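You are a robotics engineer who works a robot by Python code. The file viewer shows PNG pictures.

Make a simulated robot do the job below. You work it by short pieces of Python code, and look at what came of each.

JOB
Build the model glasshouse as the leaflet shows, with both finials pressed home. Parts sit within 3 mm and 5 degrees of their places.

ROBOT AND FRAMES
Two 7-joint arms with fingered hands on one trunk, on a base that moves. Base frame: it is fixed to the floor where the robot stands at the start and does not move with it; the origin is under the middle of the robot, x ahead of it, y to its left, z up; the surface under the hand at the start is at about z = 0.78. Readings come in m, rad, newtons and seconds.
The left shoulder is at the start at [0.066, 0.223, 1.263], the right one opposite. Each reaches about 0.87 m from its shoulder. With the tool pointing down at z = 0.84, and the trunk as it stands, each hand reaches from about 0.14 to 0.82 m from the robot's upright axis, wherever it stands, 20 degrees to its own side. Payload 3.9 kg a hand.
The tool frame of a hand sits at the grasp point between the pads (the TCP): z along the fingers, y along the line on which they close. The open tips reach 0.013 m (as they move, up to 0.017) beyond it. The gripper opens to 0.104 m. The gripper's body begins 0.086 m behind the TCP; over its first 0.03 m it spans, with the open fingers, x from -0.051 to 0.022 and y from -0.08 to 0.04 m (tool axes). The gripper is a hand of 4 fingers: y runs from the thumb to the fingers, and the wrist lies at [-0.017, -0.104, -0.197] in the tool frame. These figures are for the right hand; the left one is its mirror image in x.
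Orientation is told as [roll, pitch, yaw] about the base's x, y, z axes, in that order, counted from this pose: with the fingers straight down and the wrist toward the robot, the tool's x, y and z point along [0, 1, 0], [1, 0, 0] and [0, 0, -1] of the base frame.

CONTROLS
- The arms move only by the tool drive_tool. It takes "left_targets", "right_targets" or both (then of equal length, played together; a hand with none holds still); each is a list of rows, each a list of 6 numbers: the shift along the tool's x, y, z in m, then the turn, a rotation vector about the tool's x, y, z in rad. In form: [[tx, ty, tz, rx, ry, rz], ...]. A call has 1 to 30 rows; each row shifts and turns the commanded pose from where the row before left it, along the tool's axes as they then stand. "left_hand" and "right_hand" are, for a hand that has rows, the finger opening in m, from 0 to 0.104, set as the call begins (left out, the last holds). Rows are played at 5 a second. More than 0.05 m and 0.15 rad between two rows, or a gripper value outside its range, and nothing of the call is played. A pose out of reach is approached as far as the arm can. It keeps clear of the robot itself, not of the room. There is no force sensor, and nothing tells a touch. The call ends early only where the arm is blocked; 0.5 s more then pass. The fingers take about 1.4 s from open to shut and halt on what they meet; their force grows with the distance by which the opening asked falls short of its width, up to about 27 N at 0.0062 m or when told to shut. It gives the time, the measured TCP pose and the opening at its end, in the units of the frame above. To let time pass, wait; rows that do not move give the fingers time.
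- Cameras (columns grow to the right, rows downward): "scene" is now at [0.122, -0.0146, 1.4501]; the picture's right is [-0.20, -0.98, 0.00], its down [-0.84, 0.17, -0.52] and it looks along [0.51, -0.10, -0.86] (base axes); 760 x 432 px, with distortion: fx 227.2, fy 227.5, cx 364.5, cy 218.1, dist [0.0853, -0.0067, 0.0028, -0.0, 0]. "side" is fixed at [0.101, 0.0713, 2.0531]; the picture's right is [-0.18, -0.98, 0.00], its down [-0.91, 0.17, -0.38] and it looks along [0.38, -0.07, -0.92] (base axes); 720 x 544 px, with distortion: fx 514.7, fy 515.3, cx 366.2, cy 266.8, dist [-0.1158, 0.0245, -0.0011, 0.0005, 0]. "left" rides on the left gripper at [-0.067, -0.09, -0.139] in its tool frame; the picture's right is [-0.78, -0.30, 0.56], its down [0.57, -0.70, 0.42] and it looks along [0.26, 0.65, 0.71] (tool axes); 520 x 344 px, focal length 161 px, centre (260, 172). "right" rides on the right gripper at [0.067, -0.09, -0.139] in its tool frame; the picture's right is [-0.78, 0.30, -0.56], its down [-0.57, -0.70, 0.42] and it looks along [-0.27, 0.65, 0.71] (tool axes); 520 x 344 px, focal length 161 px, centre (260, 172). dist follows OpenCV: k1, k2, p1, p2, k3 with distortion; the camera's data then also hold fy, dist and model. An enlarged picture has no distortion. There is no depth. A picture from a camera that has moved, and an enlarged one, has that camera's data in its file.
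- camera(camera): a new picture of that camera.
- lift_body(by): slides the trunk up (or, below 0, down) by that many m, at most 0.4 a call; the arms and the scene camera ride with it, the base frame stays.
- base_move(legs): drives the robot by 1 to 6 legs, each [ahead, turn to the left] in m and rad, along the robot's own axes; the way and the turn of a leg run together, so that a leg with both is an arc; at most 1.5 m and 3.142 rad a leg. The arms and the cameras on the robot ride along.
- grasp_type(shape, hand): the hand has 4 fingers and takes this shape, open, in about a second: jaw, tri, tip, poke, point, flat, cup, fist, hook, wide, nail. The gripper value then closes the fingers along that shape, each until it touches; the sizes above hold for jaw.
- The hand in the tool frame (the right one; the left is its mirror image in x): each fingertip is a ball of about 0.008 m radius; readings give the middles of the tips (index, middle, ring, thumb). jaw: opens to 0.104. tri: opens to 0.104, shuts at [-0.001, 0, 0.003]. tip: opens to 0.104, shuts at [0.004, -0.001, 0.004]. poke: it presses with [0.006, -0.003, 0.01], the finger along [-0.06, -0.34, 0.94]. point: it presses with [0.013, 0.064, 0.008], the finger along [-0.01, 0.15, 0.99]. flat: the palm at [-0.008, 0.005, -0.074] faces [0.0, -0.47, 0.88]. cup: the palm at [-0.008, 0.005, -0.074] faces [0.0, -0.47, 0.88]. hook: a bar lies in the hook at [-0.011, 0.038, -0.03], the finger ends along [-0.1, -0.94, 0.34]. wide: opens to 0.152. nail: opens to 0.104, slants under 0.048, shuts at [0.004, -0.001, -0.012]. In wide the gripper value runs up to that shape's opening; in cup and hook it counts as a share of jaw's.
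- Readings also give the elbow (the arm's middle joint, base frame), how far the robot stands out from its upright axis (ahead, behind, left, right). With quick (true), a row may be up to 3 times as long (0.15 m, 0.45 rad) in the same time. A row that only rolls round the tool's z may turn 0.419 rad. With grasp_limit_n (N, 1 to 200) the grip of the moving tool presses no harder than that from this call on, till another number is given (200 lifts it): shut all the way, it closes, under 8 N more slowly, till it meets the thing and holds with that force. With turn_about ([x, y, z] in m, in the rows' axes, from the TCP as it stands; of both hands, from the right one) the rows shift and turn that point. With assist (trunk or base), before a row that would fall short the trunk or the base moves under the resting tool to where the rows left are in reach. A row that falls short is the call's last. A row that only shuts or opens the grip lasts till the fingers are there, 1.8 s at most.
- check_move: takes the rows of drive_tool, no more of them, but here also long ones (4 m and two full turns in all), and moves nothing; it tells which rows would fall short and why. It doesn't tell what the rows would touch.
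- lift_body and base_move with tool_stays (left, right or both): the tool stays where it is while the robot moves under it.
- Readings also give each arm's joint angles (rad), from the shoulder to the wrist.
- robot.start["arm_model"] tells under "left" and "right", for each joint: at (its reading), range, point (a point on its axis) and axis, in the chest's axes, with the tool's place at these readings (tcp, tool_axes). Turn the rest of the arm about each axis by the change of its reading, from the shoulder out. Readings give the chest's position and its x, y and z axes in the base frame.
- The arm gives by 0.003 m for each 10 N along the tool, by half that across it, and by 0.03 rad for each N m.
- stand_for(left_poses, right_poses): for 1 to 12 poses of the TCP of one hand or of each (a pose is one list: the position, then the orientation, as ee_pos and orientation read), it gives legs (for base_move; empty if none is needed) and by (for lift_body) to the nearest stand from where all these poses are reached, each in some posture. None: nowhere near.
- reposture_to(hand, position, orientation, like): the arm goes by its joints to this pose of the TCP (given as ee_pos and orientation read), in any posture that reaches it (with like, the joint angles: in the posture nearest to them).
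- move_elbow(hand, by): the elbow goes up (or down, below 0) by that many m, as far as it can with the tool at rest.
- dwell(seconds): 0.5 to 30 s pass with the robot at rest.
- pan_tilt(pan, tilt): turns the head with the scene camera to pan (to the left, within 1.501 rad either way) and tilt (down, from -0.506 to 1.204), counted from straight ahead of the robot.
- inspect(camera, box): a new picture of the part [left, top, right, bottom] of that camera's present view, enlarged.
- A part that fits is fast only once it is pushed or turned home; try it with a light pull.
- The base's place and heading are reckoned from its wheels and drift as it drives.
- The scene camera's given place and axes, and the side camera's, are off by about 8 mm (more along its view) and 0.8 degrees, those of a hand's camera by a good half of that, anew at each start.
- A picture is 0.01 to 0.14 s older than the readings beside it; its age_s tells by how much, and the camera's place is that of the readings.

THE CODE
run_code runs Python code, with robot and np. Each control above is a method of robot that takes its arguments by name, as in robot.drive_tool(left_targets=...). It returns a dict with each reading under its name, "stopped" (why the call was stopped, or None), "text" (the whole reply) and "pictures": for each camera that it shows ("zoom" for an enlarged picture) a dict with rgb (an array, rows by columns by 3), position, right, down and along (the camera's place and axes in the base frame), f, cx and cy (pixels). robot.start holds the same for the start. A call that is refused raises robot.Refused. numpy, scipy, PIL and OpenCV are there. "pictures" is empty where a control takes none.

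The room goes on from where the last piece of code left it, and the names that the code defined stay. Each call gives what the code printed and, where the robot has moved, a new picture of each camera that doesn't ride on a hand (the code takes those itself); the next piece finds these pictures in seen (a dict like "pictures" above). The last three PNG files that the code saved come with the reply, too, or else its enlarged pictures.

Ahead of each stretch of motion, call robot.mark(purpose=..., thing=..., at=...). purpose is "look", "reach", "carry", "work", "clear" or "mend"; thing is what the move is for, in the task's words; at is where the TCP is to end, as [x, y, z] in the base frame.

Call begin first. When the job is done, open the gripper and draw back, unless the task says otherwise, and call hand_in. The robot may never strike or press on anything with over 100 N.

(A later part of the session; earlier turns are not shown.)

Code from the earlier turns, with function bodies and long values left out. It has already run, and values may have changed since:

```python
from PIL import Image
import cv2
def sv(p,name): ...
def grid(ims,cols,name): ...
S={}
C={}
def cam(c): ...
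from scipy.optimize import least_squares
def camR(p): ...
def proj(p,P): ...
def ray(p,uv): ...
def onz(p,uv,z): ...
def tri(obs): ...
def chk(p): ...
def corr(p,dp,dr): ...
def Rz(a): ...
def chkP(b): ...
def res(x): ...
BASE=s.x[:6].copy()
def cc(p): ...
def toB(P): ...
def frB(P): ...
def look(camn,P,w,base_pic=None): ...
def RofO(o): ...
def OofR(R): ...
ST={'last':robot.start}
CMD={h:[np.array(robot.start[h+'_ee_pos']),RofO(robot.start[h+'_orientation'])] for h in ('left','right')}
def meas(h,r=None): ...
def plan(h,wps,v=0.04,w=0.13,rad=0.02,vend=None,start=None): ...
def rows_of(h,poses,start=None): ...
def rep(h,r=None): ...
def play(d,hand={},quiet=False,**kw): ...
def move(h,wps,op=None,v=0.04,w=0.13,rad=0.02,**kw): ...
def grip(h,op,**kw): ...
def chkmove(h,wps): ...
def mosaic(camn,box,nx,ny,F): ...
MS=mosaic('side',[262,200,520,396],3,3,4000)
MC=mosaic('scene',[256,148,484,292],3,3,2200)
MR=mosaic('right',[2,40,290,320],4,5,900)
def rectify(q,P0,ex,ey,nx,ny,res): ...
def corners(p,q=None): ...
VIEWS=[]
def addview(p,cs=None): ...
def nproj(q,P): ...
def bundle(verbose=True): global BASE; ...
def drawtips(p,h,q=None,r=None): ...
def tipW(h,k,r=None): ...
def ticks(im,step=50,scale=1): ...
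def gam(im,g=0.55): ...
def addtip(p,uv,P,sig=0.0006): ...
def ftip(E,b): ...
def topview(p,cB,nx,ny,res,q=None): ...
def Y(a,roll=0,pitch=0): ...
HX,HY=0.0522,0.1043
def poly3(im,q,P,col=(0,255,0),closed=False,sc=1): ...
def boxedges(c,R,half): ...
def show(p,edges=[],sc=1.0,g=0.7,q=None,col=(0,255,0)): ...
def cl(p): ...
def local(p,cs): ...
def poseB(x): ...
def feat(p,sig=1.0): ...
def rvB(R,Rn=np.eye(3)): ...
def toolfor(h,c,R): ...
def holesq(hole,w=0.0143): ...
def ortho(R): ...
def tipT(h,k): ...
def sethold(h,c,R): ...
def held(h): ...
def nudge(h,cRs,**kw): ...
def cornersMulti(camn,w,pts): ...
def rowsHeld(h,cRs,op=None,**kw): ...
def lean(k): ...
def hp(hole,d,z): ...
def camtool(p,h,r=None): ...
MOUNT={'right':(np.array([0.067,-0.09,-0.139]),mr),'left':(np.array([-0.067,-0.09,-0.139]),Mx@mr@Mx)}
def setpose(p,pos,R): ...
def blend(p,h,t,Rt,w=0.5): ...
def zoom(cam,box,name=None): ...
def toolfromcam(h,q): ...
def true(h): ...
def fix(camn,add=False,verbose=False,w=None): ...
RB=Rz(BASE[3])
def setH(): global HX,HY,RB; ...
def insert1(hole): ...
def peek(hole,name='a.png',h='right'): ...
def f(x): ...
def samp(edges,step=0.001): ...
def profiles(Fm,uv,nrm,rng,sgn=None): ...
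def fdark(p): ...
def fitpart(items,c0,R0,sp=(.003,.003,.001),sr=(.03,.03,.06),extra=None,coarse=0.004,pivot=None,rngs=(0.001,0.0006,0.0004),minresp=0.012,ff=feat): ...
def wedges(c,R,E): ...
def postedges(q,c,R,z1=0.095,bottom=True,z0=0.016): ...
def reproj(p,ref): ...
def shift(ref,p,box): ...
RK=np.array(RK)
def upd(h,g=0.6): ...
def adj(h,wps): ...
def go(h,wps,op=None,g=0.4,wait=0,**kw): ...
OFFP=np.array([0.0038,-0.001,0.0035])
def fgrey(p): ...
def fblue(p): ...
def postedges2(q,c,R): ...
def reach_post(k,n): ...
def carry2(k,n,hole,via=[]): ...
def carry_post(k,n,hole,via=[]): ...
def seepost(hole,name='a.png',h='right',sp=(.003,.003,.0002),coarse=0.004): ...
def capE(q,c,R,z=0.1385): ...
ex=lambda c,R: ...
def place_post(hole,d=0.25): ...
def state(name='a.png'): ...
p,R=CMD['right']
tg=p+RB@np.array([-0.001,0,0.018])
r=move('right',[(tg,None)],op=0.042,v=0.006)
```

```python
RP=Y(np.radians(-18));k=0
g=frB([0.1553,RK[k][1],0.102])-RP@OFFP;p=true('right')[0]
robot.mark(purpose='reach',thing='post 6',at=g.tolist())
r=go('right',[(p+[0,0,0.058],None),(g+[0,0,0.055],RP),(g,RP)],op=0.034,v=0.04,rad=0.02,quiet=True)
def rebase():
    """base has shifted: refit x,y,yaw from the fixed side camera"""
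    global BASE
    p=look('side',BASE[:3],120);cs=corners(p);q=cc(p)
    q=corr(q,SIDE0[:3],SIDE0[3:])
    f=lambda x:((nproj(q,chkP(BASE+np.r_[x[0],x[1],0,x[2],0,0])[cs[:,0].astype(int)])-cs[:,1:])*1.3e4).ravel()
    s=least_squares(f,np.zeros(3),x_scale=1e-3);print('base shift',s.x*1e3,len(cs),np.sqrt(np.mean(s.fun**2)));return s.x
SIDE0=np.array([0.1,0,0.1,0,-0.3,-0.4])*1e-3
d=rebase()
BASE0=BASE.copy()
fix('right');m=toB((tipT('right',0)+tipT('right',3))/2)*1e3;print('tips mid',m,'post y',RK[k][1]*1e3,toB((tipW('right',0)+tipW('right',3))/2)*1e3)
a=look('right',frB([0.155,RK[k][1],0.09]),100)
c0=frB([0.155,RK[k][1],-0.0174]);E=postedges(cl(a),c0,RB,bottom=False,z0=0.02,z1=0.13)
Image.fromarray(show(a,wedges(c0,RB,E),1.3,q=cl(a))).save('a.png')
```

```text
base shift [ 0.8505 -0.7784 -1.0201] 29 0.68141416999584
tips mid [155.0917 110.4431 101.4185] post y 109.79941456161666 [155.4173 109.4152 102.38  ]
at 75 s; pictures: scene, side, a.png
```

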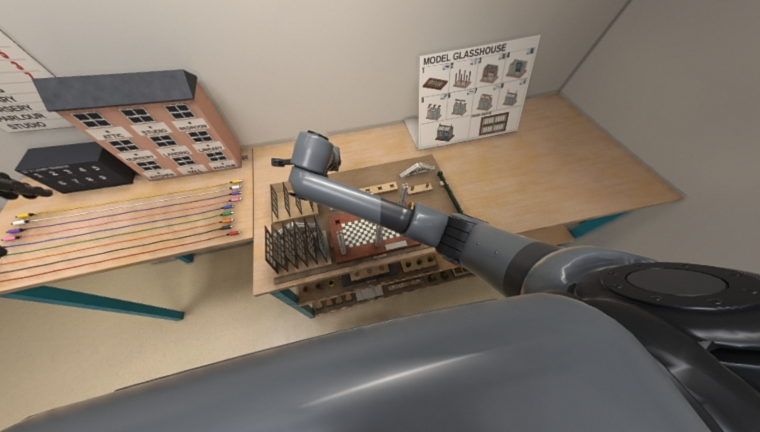

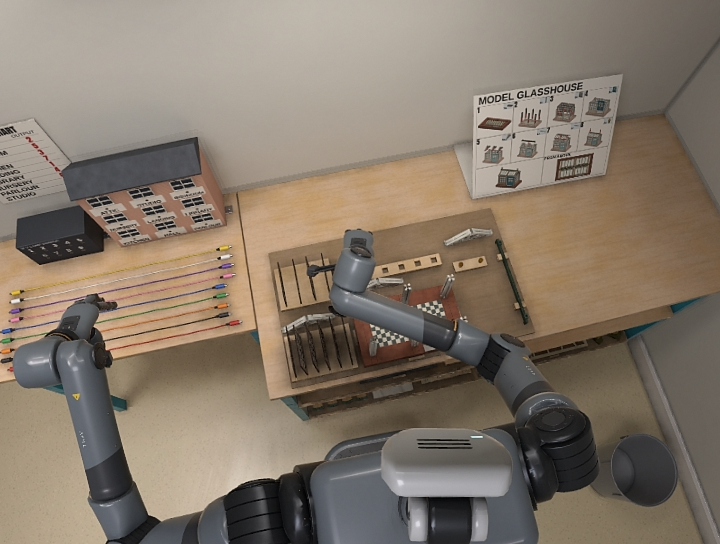

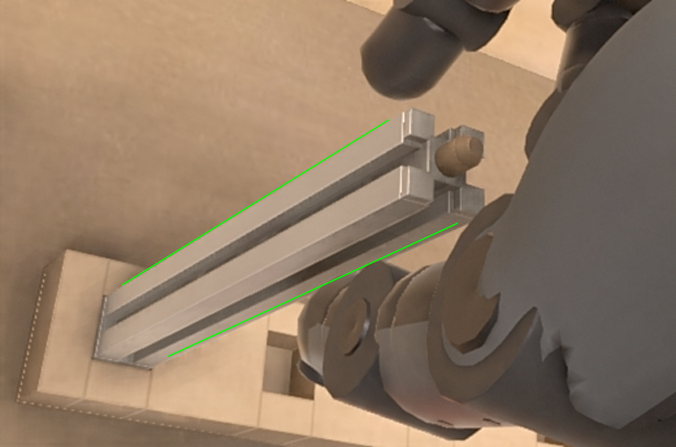

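```python
P6=frB([0.1553,RK[0][1],-0.0174])
BASE=BASE+np.r_[d[0],d[1],0,d[2],0,0];setH()
r=grip('right',0.009,grasp_limit_n=7);fix('right')
print(r['right_fingertips'],np.linalg.norm(tipT('right',0)-tipT('right',3)))
b=look('right',P6+[0,0,0.12],55)
Image.fromarray(gam(drawtips(b,'right',cl(b)))).save('a.png')
```

```text
right t 76.9 pos [0.5885 0.006  0.9176] ori [ 0.004 -0.003 -0.274] err mm [1.  0.2 1.2] w 0.0101 stop None
[[0.0085, 0.01, 0.004], [-0.0114, -0.0021, -0.0498], [-0.0302, -0.0067, -0.0585], [-0.0008, -0.0141, 0.0028]] 0.025860007733950852
at 77 s; pictures: scene, side, a.png
```

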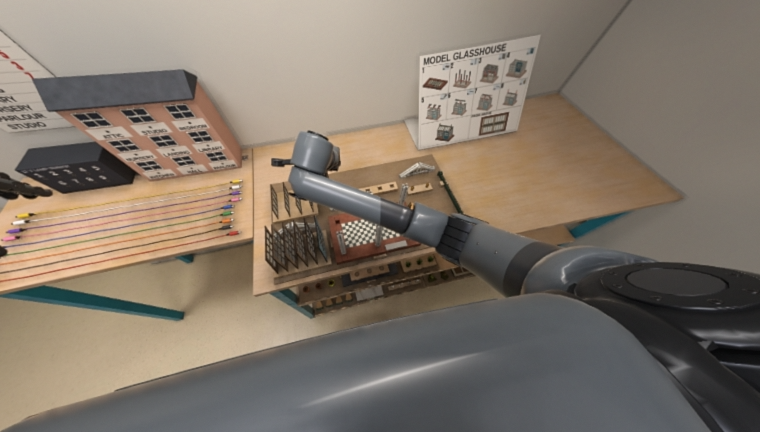

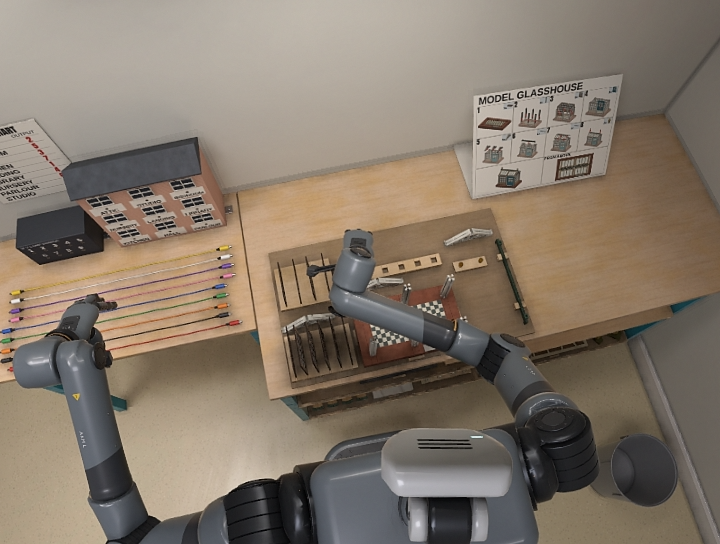

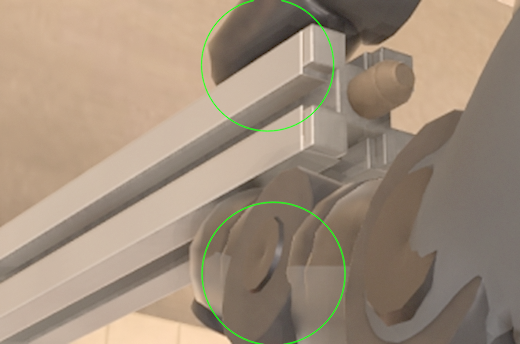

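```python
hole=(HX,HY)
c,R=carry2(0,6,hole,via=[(0.10,HY,0.048)])
print(ST['last']['right_elbow'])
```

```text
0.0105 [0.0078, 0.0105, 0.0046] [-0.0005, -0.0142, 0.0025]
foot-hole mm [ 1.87  1.41 10.26] rot deg [-0.4  -0.33  0.44] [(124, 124), (222, 368), (354, 368)] tips off [ -0.3  -1.5 119.6] hold [  4.1  -1.5 123.2] true-cmd [2.  0.3 0.7]
[0.217, -0.2715, 1.0138]
at 79 s; pictures: scene, side, a.png
```

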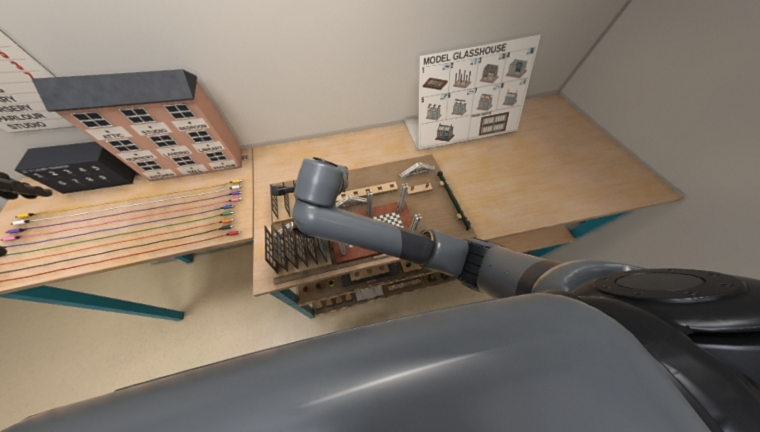

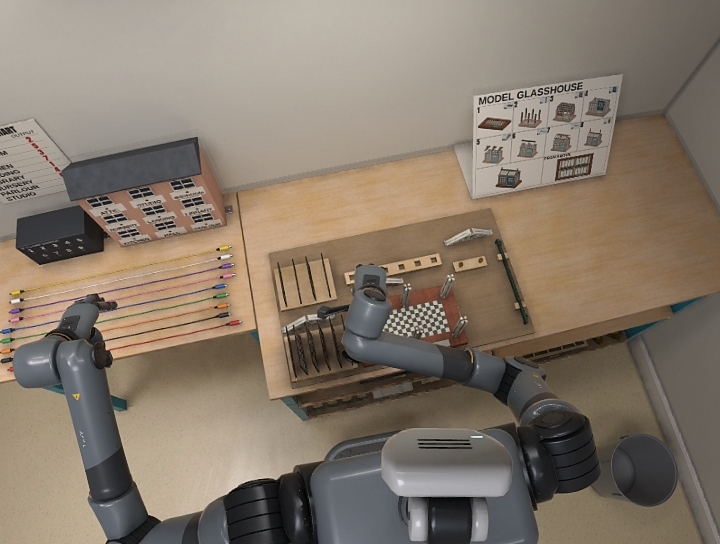

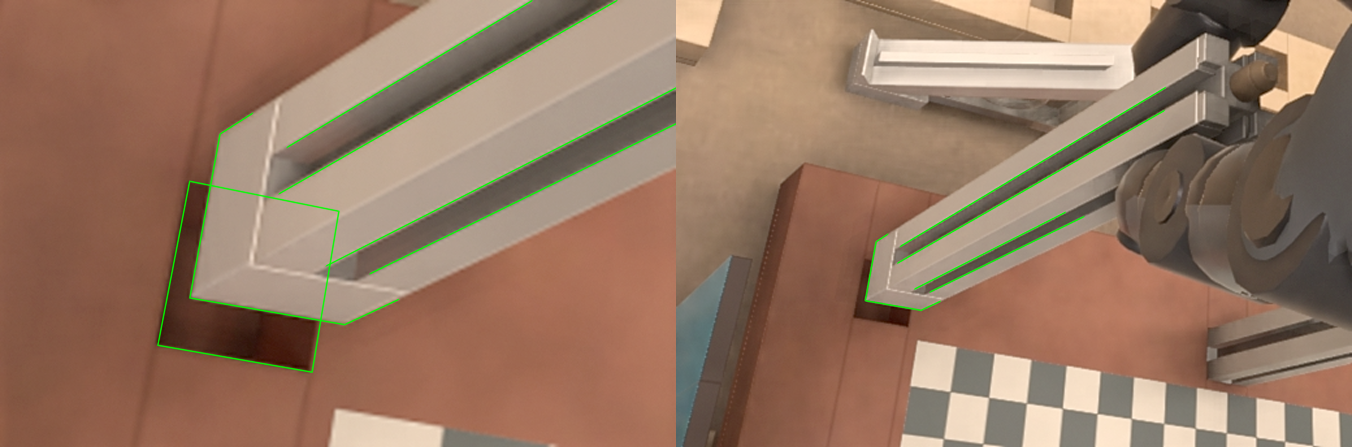

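```python
if place_post(hole):
    robot.mark(purpose='clear',thing='post 6',at=(true('right')[0]+[0,0,0.05]).tolist())
    r=grip('right',0.032);peek(hole,'b.png')
    WR=mosaic('right',[3,120,200,341],3,4,700);sv(WR,'c.png')
```

```text
foot-hole mm [-6.24 -1.51  2.7 ] rot deg [-0.44  2.86 -0.62] [(106, 124), (243, 368), (368, 368)] tips off [ -0.2  -2.  119.8] hold [  2.5  -6.7 123.2] true-cmd [ 1.6 -0.6  0.1]
not lined up
at 80 s; pictures: scene, side, a.png
```

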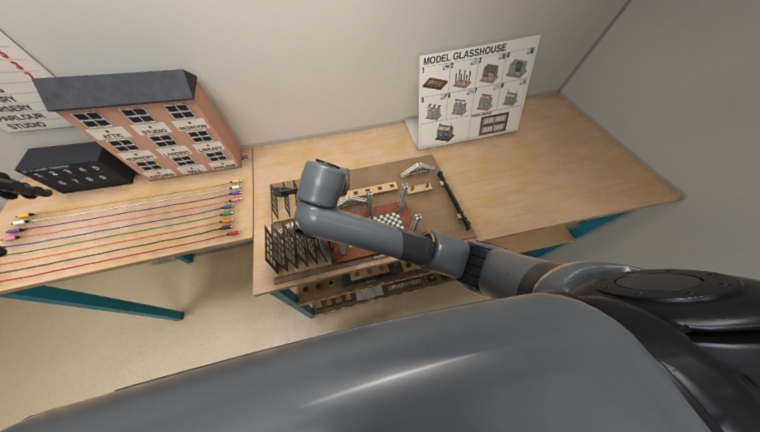

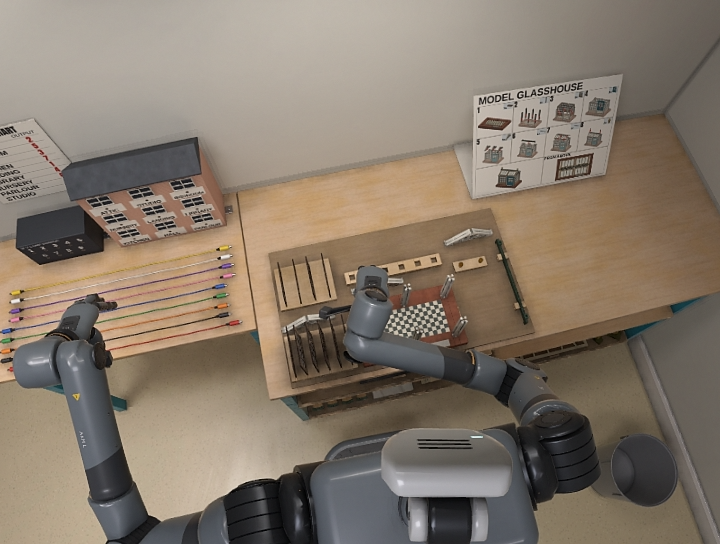

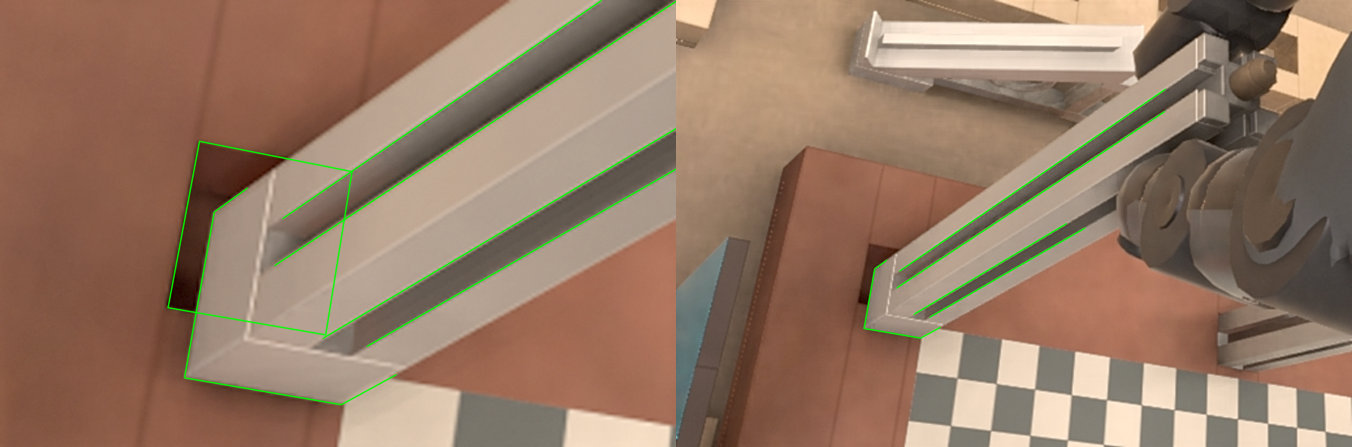

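```python
print(ST['last']['right_grip_width'],ST['last']['right_fingertips'])
r=nudge('right',[(hp(hole,0.25,3.6),RB)],v=0.004)
c,R=seepost(hole,coarse=0.005,sp=(.004,.004,.0002))
```

```text
0.0085 [[0.0078, 0.0105, 0.0046], [-0.011, -0.003, -0.0532], [-0.0307, -0.0058, -0.061], [-0.0005, -0.0142, 0.0025]]
right t 80.5 pos [ 0.4866 -0.0047  0.9371] ori [ 0.028 -0.041 -0.269] err mm [ 0.6  0.5 -0.6] w 0.008 stop None
foot-hole mm [5.55 1.37 3.72] rot deg [ 0.41 -1.75 -1.2 ] [(124, 124), (187, 368), (367, 368)] tips off [ -1.5  -1.3 119.9] hold [  4.5  -2.2 123.4] true-cmd [1.4 0.2 0.2]
at 80 s; pictures: scene, side, a.png
```

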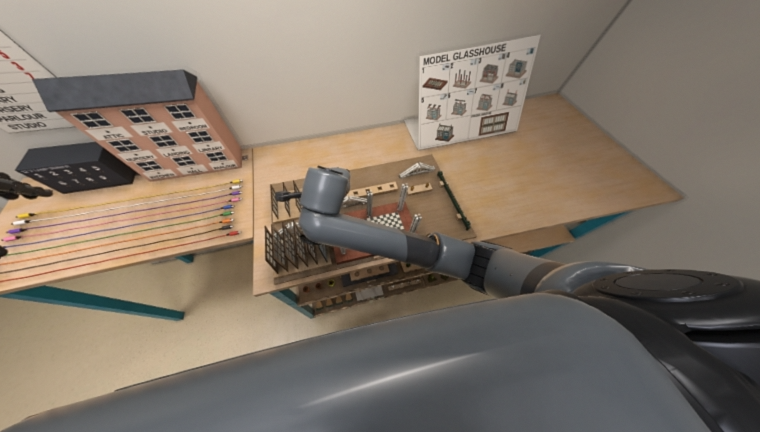

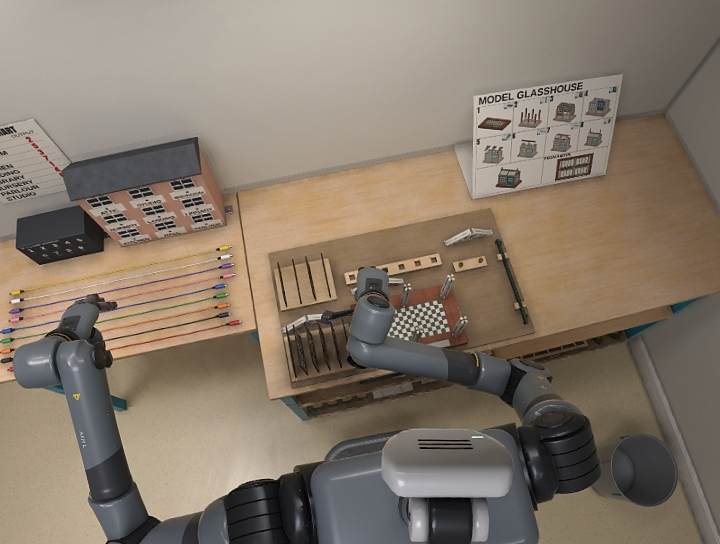

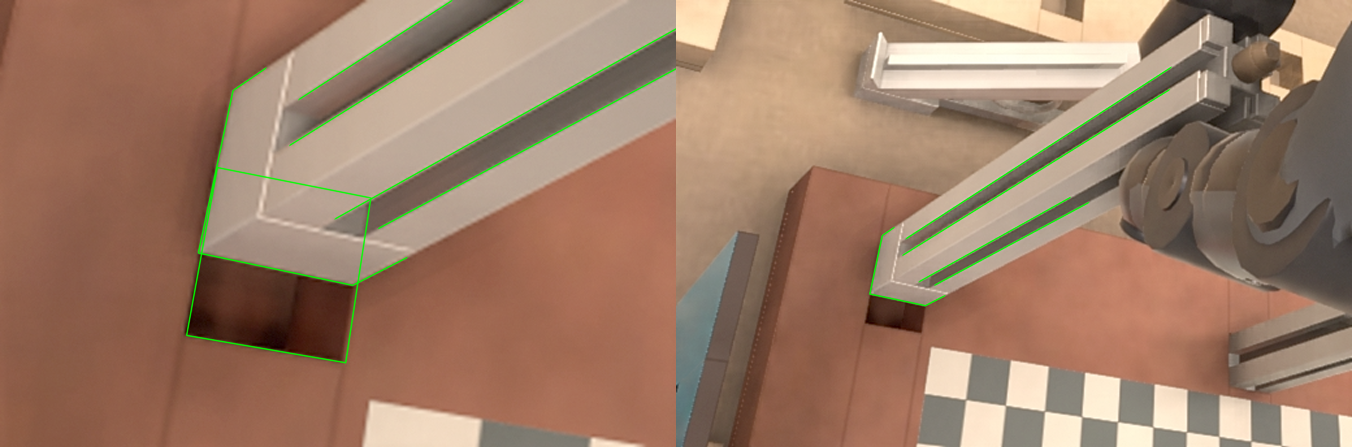

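```python
r=play({'right':[tuple(CMD['right'])]},{'right':0.005},grasp_limit_n=10)
print(r['right_fingertips'])
c,R=seepost(hole,coarse=0.006,sp=(.005,.005,.0002))
```

```text
right t 81.4 pos [ 0.4866 -0.0048  0.9369] ori [ 0.029 -0.039 -0.272] err mm [ 0.6  0.4 -0.8] w 0.0084 stop None
[[0.0073, 0.0079, 0.0029], [-0.0108, -0.0024, -0.0538], [-0.0296, -0.0063, -0.0608], [-0.0011, -0.0124, 0.0019]]
foot-hole mm [ 3.13 -1.35  3.57] rot deg [-0.65 -0.87  6.87] [(124, 124), (225, 368), (359, 368)] tips off [ -2.1  -1.6 120.9] hold [  1.3  -3.6 123.3] true-cmd [1.4 0.1 0. ]
at 81 s; pictures: scene, side, a.png
```

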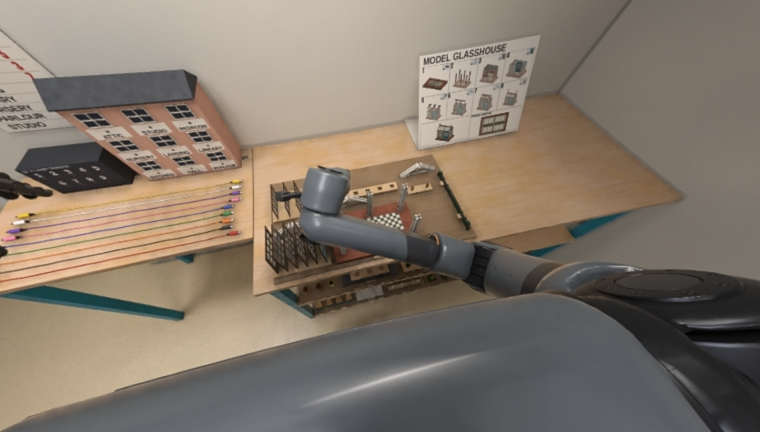

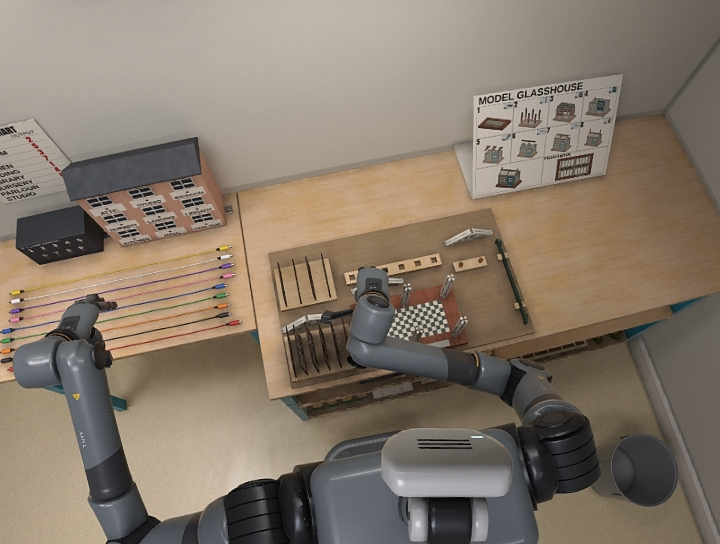

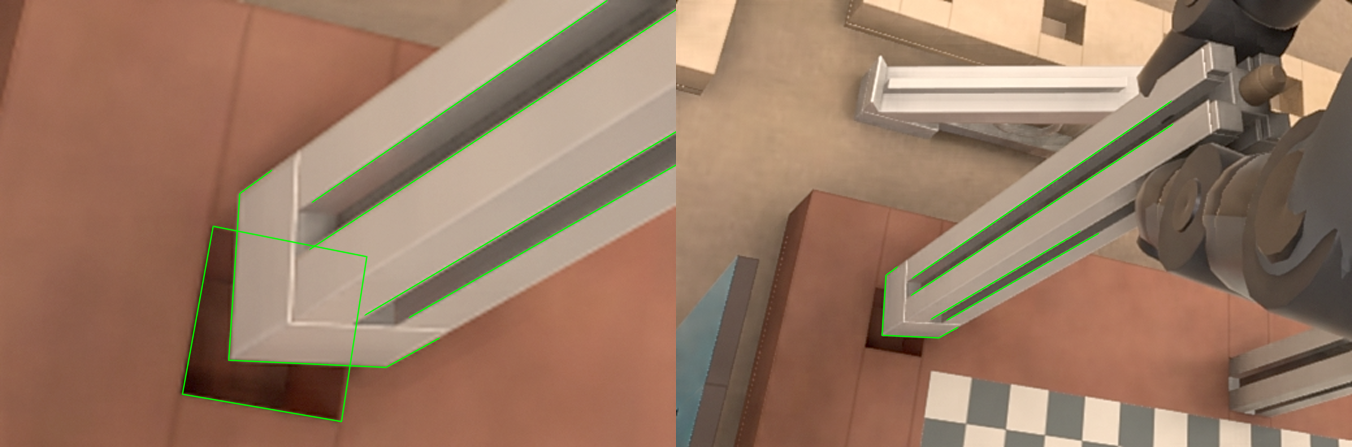

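```python
ok=place_post(hole)
```

```text
foot-hole mm [0.47 0.74 3.38] rot deg [-0.01  0.01 -0.42] [(124, 124), (215, 368), (363, 368)] tips off [ -2.2  -1.8 120.8] hold [  1.2  -3.8 123.2] true-cmd [1.5 0.9 0.1]
lag 0.3
foot-hole by the hand [ -0.27  -0.31 -14.68] rot [-0.03 -0.14 -0.31] true-cmd [1.4 0.2 1.9]
at 84 s; pictures: scene, side, a.png
```

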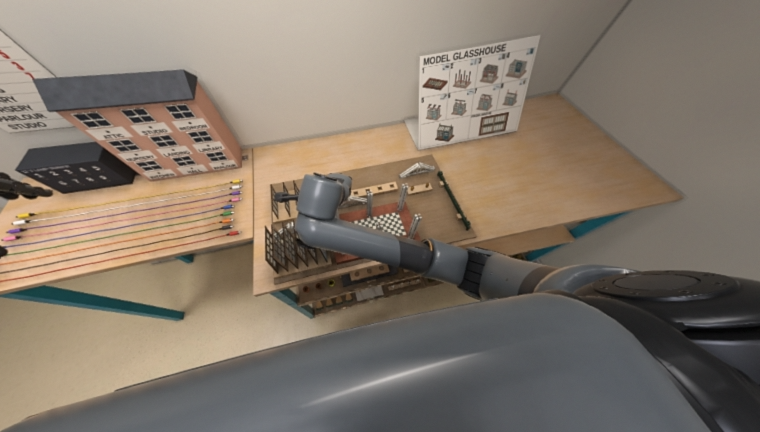

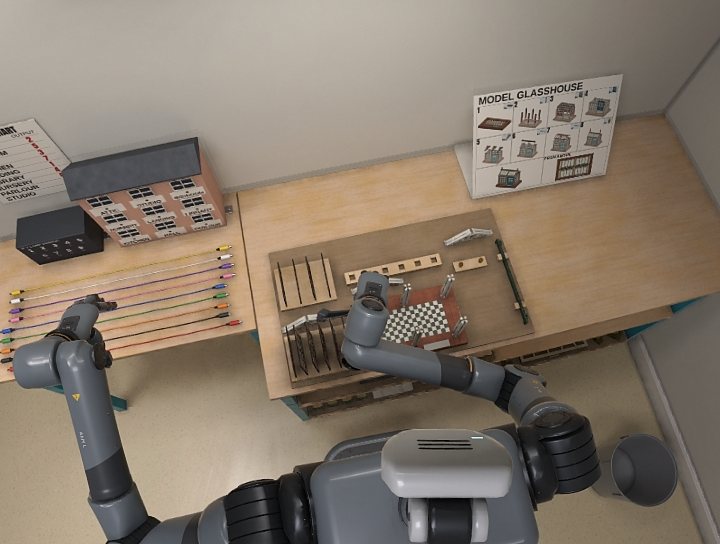

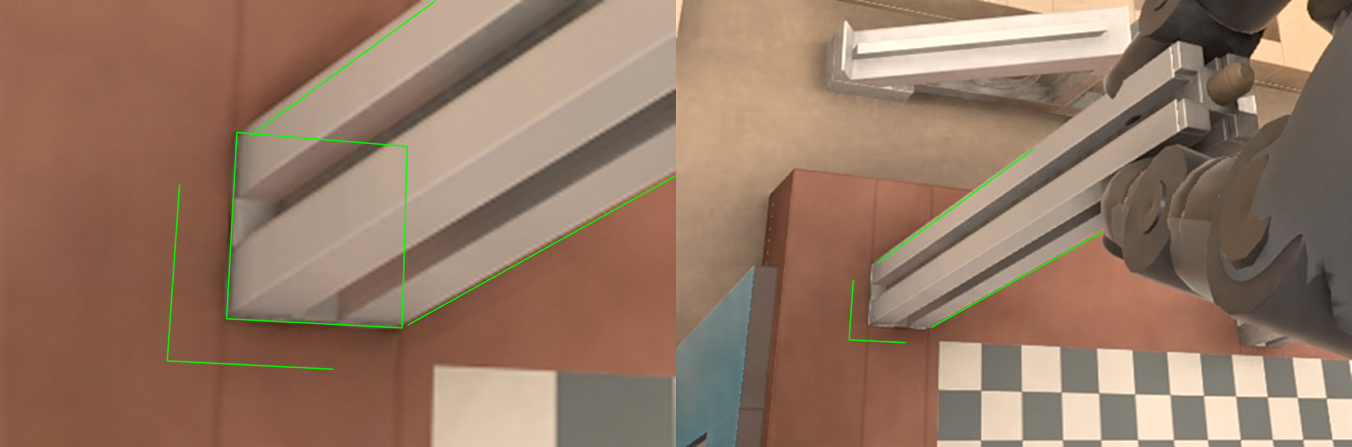

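```python
robot.mark(purpose='clear',thing='post 6',at=(true('right')[0]+[0,0,0.05]).tolist())
r=grip('right',0.024);peek(hole,'b.png')
WR=mosaic('right',[3,60,240,341],3,4,520);sv(WR,'c.png')
```

```text
right t 85.8 pos [ 0.4833 -0.0058  0.9183] ori [ 0.035 -0.025 -0.391] err mm [-0.2 -0.1  0.7] w 0.0215 stop None
foot-hole by the hand [ -0.46  -0.27 -15.87] rot [-0.06 -0.03 -0.33] true-cmd [1.5 0.3 0.7]
at 86 s; pictures: scene, side, b.png, c.png
```

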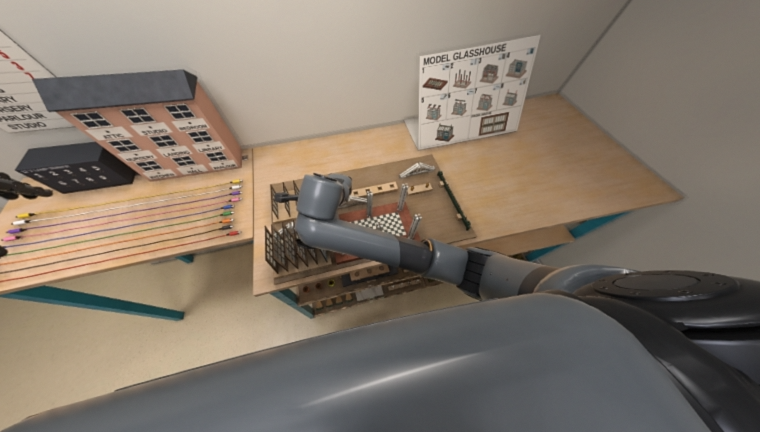

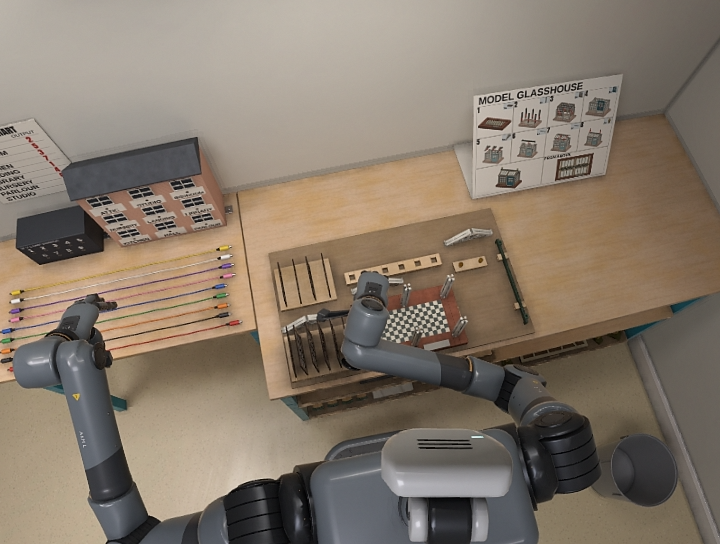

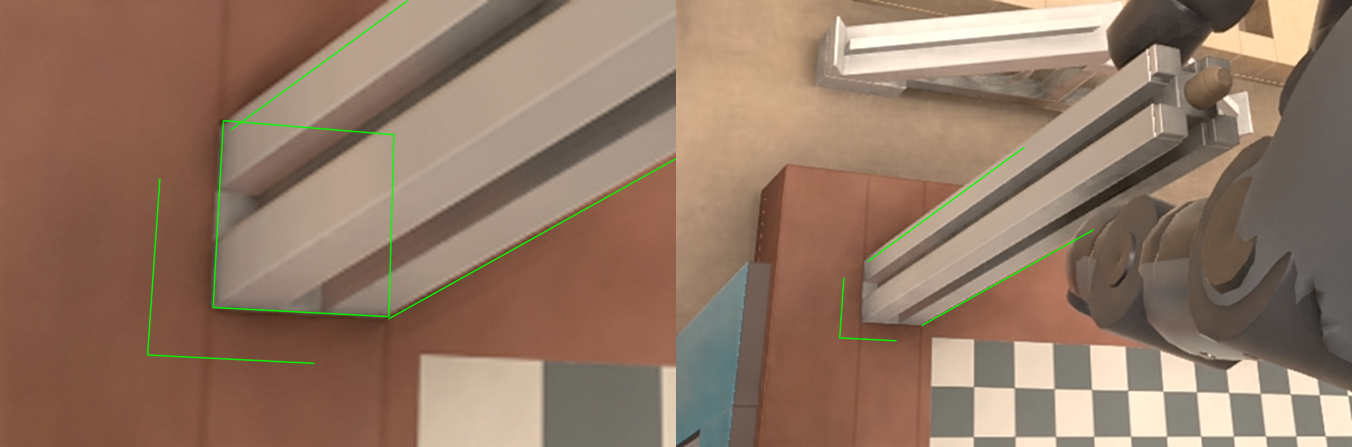

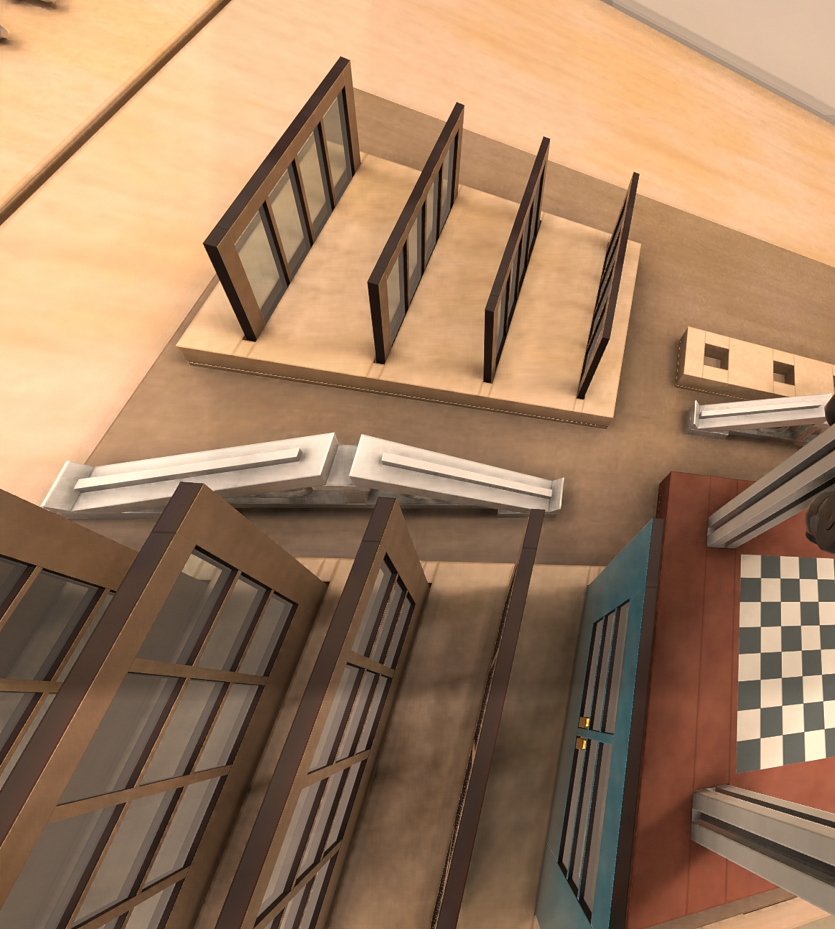

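```python
qw=cl(WR);ps=cc(S['walls']);pc=cc(C['walls'])
for nm,a_,b_,c_ in [('door',(658,519),(460,633-546),(374,497-434)),('w5',(537.5,510),(390,650-546),(313,508-434)),('w4',(389,497.5),(318,665-546),(252,521-434)),('w3',(191.5,483),(247,681-546),(191,533-434))]:
    X,e=tri([(qw,a_),(ps,b_),(pc,c_)]);print(nm,toB(X)*1e3,np.round(np.array(e)*1e3,2))
print('thick',toB(onz(qw,(180,482),X[2]))*1e3,toB(onz(qw,(203,484),X[2]))*1e3)
zt=X[2]
for uv in [(129,706),(175,696),(247,681),(318,665),(390,650),(460,633),(176,958),(219,939),(291,922),(367,908),(442,893),(515,877)]: print(toB(onz(ps,(uv[0],uv[1]-546),zt))*1e3,end=' ')
print()
pr=cc(S['roofs'])
for a_,b_ in [((344.5,58),(798,681)),((460.5,104),(887,662)),((547,138),(976,645)),((636.5,174),(1064,626)),((210.5,245),(840,903)),((373,282.5),(931,883)),((489.5,310.5),(1021,863)),((606,335.5),(1111,845)),((251,339),(852,948)),((380,362),(939,929)),((488,381),(1027,910)),((582,397),(1115,891))]:
    X,e=tri([(qw,a_),(pr,(b_[0]-720,b_[1]-546))]);print(toB(X)*1e3,round(e[0]*1e3,2))
def crop(M,P,w,h,sc=1):
    uv=proj(cc(M),P)[0];x0=int(max(uv[0]-w/2,0));y0=int(max(uv[1]-h/2,0));q=dict(M);q['rgb']=M['rgb'][y0:y0+h,x0:x0+w];q['cx']=M['cx']-x0;q['cy']=M['cy']-y0;return q
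d1=crop(MR,frB([-0.02,0.16,0.05]),500,500);d2=crop(MC,frB([-0.02,0.16,0.05]),500,500);d3=crop(MS,frB([-0.02,0.16,0.05]),500,500)
grid([gam(x['rgb']) for x in (d1,d2,d3)],3,'a.png')
```

```text
door [ 28.8736 161.2871  99.297 ] [0.27 0.44 0.21]
w5 [ 28.0925 189.7099 101.2094] [0.45 0.43 0.25]
w4 [ 28.1471 217.9987 101.3159] [0.48 0.42 0.13]
w3 [ 26.9742 245.6437 104.1572] [0.85 0.43 0.49]
thick [ 27.5985 247.7919 104.1572] [ 27.5547 244.8907 104.1572]
[ 27.0144 290.8432 104.1572] [ 27.0266 273.0938 104.1572] [ 26.7909 245.2527 104.1572] [ 27.0308 217.5841 104.1572] [ 26.7939 189.4882 104.1572] [ 27.514  161.8498 104.1572] [-71.8548 289.9152 104.1572] [-68.4492 273.2183 104.1572] [-68.1523 246.0964 104.1572] [-69.2875 217.6126 104.1572] [-69.9764 189.2967 104.1572] [-70.1333 161.503  104.1572] 
[212.6497 287.6659  51.4309] 0.31
[213.6391 249.9709  50.278 ] 0.25
[212.1404 214.3006  51.8304] 2.43
[214.6135 175.2975  48.6207] 1.22
[111.0545 286.2591  54.1659] 0.07
[110.9862 248.9424  54.8617] 0.1
[109.3721 213.8821  58.2518] 2.38
[111.9872 175.8018  53.6409] 1.49
[111.423  288.8325  -2.6419] 0.15
[111.5992 251.6367  -2.8729] 0.03
[110.8548 214.0551  -0.9119] 0.33
[112.4088 176.0263  -4.021 ] 0.41
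at 86 s; pictures: a.png
```

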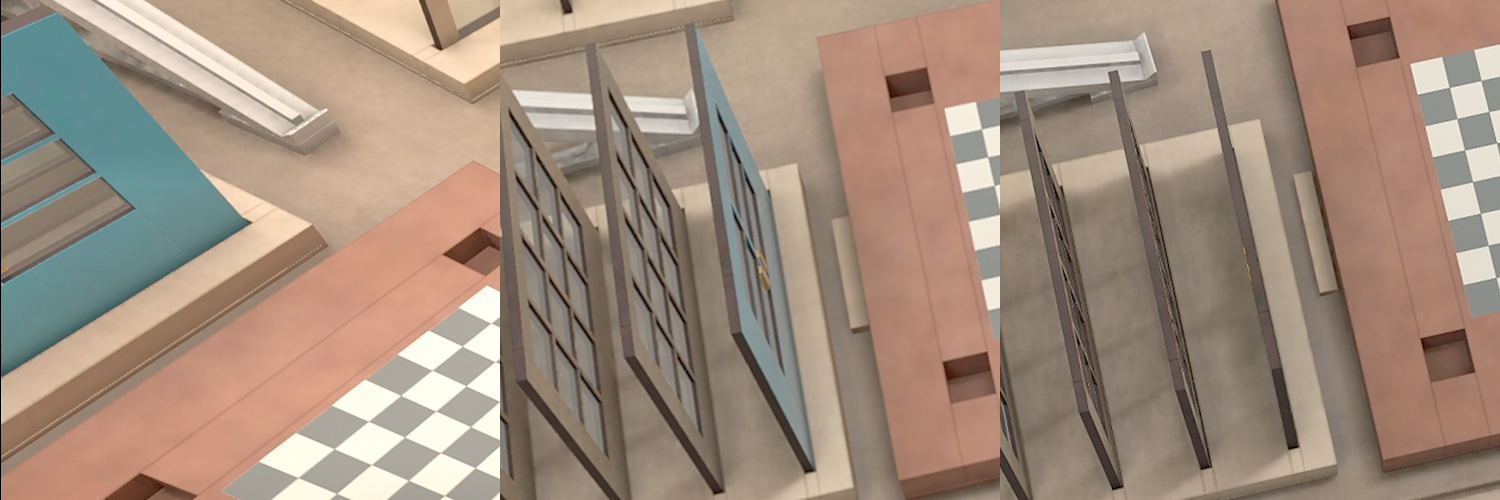

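```python
def camat(h,t,Rt):
    pm,Rm=MOUNT[h];q={'f':160.6,'cx':260,'cy':172};setpose(q,t+Rt@pm,Rt@Rm);return q
tops=np.array([frB([a*HX,b*HY,0.135]) for a in(-1,1) for b in(-1,0,1)])
for t_,a in [([0.54,-0.40,0.95],60),([0.54,-0.40,0.95],75),([0.53,-0.39,0.97],65),([0.54,-0.38,0.93],70)]:
    q=camat('right',np.array(t_),Y(np.radians(a)));print(t_,a,q['position'],np.round(proj(q,tops)).tolist(),np.round(proj(q,BASE[:3])))
chkmove('right',[(CMD['right'][0]+[0,0,0.07],CMD['right'][1]),([0.54,-0.39,0.99],Y(np.radians(65))),([0.54,-0.39,0.95],Y(np.radians(65)))])
YL=Y(-np.pi/2)
chkmove('left',[(frB([-0.021,0.29,0.15]),YL),(frB([-0.021,0.29,0.10]),YL),(frB([-0.021,0.29,0.27]),YL),(frB([HX,HY/2,0.26]),Y(0)),(frB([HX,HY/2,0.115]),Y(0)),(frB([HX,-HY/2,0.26]),Y(0)),(frB([HX,-HY/2,0.115]),Y(0)),(frB([-HX,-HY/2,0.26]),Y(0)),(frB([-HX,-HY/2,0.115]),Y(0)),(frB([0,-HY,0.26]),YL),(frB([0,-HY,0.115]),YL)])
```

```text
[0.54, -0.4, 0.95] 60 [ 0.4389 -0.4486  1.089 ] [[135.0, 34.0], [150.0, -5.0], [160.0, -31.0], [222.0, 77.0], [220.0, 39.0], [219.0, 12.0]] [[174.  87.]]
[0.54, -0.4, 0.95] 75 [ 0.4549 -0.4731  1.089 ] [[188.0, 47.0], [208.0, 23.0], [221.0, 8.0], [251.0, 90.0], [257.0, 63.0], [261.0, 43.0]] [[210.  98.]]
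[0.53, -0.39, 0.97] 65 [ 0.4335 -0.4472  1.109 ] [[159.0, 62.0], [175.0, 26.0], [185.0, 2.0], [232.0, 98.0], [234.0, 63.0], [234.0, 37.0]] [[189. 102.]]
[0.54, -0.38, 0.93] 70 [ 0.4489 -0.4454  1.069 ] [[169.0, 32.0], [190.0, 3.0], [204.0, -14.0], [247.0, 82.0], [250.0, 49.0], [252.0, 27.0]] [[200.  92.]]
every row is in reach
right fingertips at the last pose, as now bent (base frame): [[0.54, -0.37, 0.944], [0.549, -0.398, 0.995], [0.565, -0.408, 1.003], [0.533, -0.41, 0.946]]
left hand would fall short: row 4, 5, 6, 7, 8, 9, 10, 11 (row 4: the arm would meet the other arm; short by 0.086 m and 0.541 rad; another posture of the arm reaches the last pose; with assist the robot looks for a place from which the rows are in reach)
left fingertips at the last pose, as now bent (base frame): [[0.434, -0.269, 0.923], [0.457, -0.269, 0.922], [0.481, -0.268, 0.926], [0.441, -0.15, 0.925]]
at 86 s; pictures: scene, side
```

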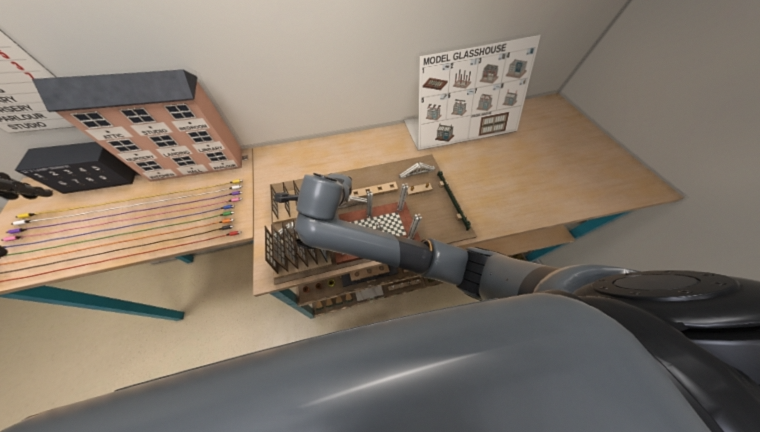

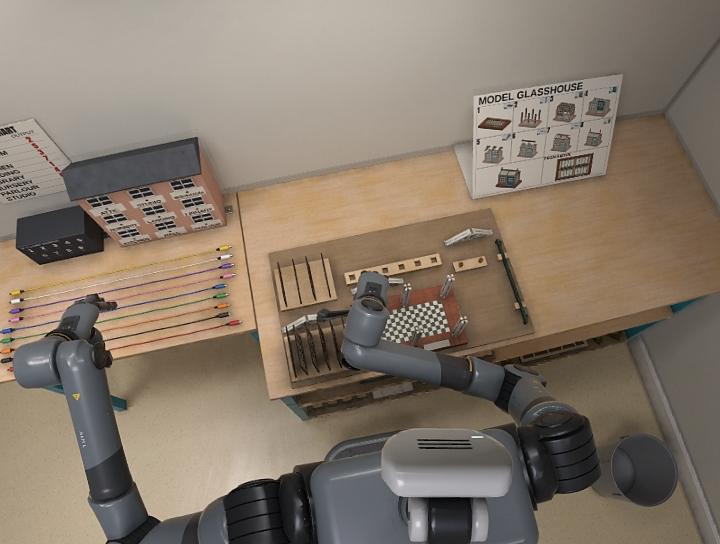

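```python
RPARK=Y(np.radians(62),pitch=-0.35);TPARK=np.array([0.545,-0.365,0.955])
q=camat('right',TPARK,RPARK);print(q['position'],np.round(proj(q,tops)).tolist(),np.round(proj(q,BASE[:3])))
p,R=CMD['right']
Wr=[(p+[0,0,0.075],None),(TPARK+[0,0.06,0.04],Y(np.radians(50),pitch=-0.3)),(TPARK,RPARK)]
gl=frB([-0.021,0.291,0.142])
Wl=[(gl+[0,0.02,0.06],YL),(gl,YL)]
pr_=plan('right',Wr,v=0.045,rad=0.025);pl_=plan('left',Wl,v=0.045,rad=0.025);print(len(pr_),len(pl_))
pl_=[tuple(CMD['left'])]*max(0,len(pr_)-len(pl_))+pl_
robot.mark(purpose='reach',thing='wall 1',at=gl.tolist())
r=play({'right':pr_,'left':pl_},{'right':0.036,'left':0.016})
print(r['left_fingertips'],r['left_elbow'],r['right_elbow'])
L1=cam('left');R2=cam('right')
grid([cv2.resize(x['rgb'],None,fx=1.5,fy=1.5) for x in (L1,R2)],2,'a.png')
```

```text
[ 0.4274 -0.4552  1.0547] [[123.0, 73.0], [140.0, 51.0], [150.0, 38.0], [208.0, 117.0], [204.0, 90.0], [201.0, 73.0]] [[151. 131.]]
16 15
right t 89.5 pos [ 0.5454 -0.3657  0.955 ] ori [ 0.002 -0.355  1.123] err mm [ 0.4 -0.7  0. ] w 0.0319 stop None
left t 89.5 pos [0.4068 0.1851 0.9533] ori [-0.004 -0.002 -1.53 ] err mm [1.  1.5 0.3] w 0.0148 stop None
[[-0.0075, 0.0162, 0.0044], [0.0116, 0.0159, 0.0037], [0.0313, 0.0157, -0.0001], [-0.0002, -0.0168, 0.0031]] [0.1119, 0.4422, 1.0752] [0.1396, -0.4737, 1.1281]
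at 90 s; pictures: scene, side, a.png
```

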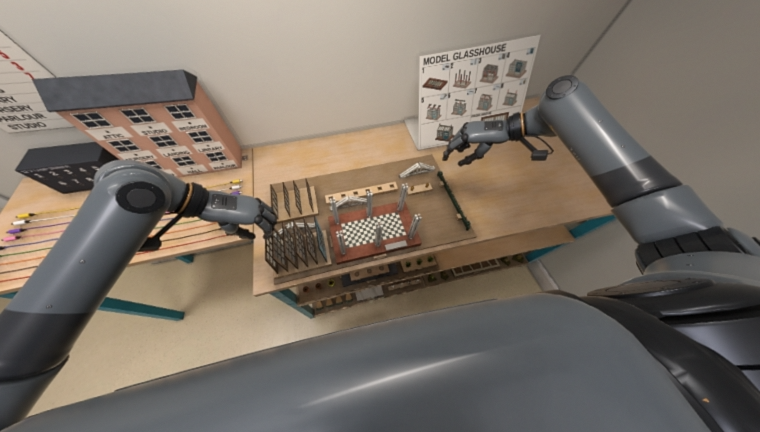

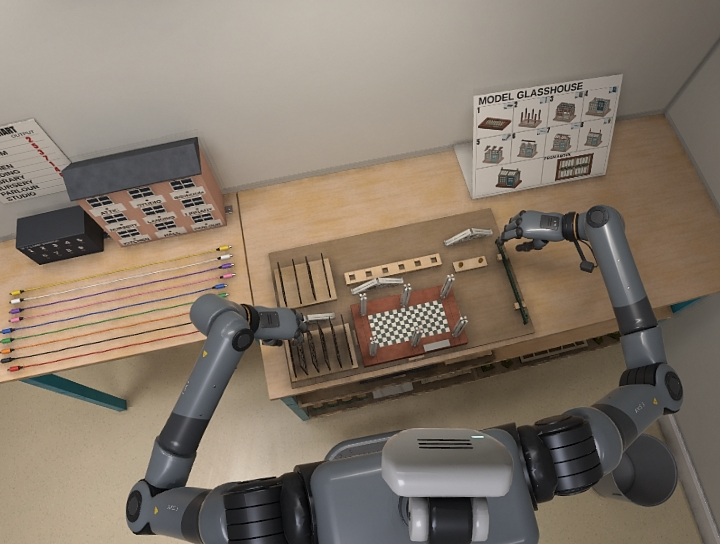

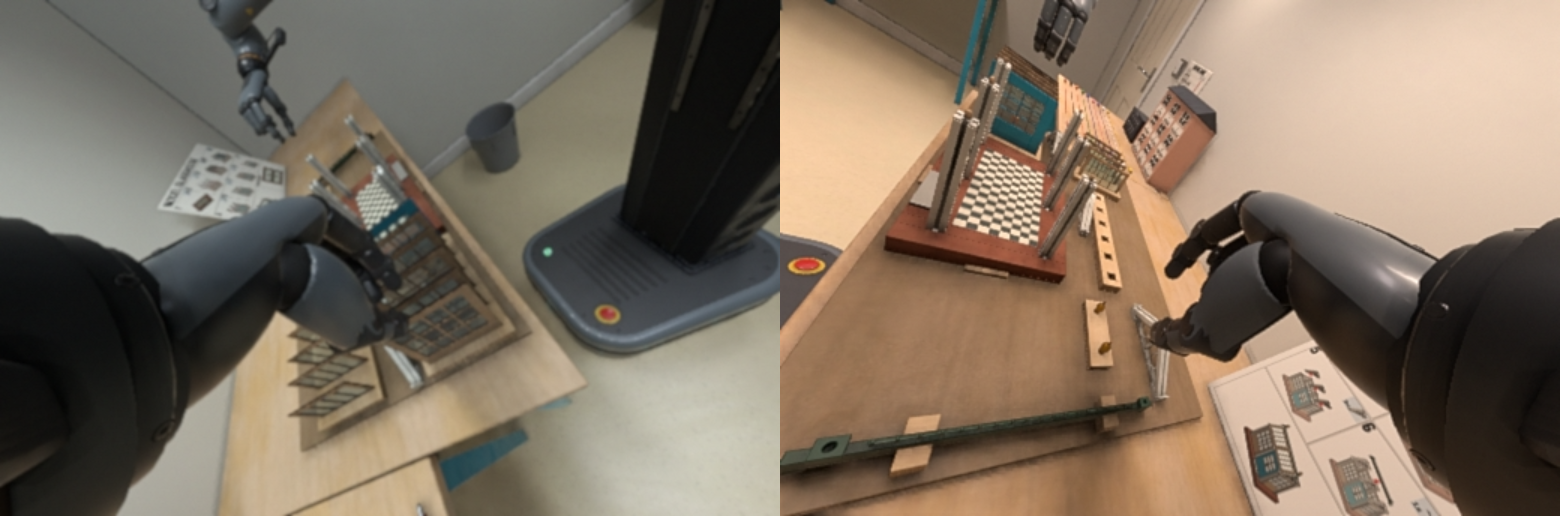

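```python
for v in VIEWS: v['ep']=0
def addview(p,cs=None):
    cs=corners(p) if cs is None else cs
    v={k:p[k] for k in p if k!='rgb'};v['cs']=cs;v['ep']=1;VIEWS.append(v);return len(cs)
pr=look('right',BASE[:3],110);pl=look('left',frB([0,-0.02,0]),70);ps=look('side',BASE[:3],120);pc=look('scene',BASE[:3],110)
print([len(corners(p)) for p in (pr,pl,ps,pc)])
Li=look('left',tipW('left',0),50);Lt=look('left',tipW('left',3),50);Ls=look('scene',tipW('left',1),40);Lr=look('right',tipW('left',1),45)
grid([gam(drawtips(x,'left')) for x in (Li,Lt,Ls,Lr)]+[pr['rgb'],pl['rgb']],2,'a.png')
for x in (Li,Lt,Ls,Lr): print(np.round(proj(cc(x),[tipW('left',k) for k in range(4)]),1).tolist())
```

```text
[119, 7, 114, 104]
[[253.9, 170.8], [121.2, 261.1], [-27.2, 342.1], [290.7, 462.0]]
[[216.5, -121.3], [83.8, -31.0], [-64.6, 50.0], [253.3, 169.9]]
[[383.4, 331.6], [376.6, 216.4], [362.6, 91.2], [147.1, 332.6]]
[[173.8, 112.4], [259.0, 173.8], [347.4, 221.7], [214.8, 109.1]]
at 90 s; pictures: a.png
```

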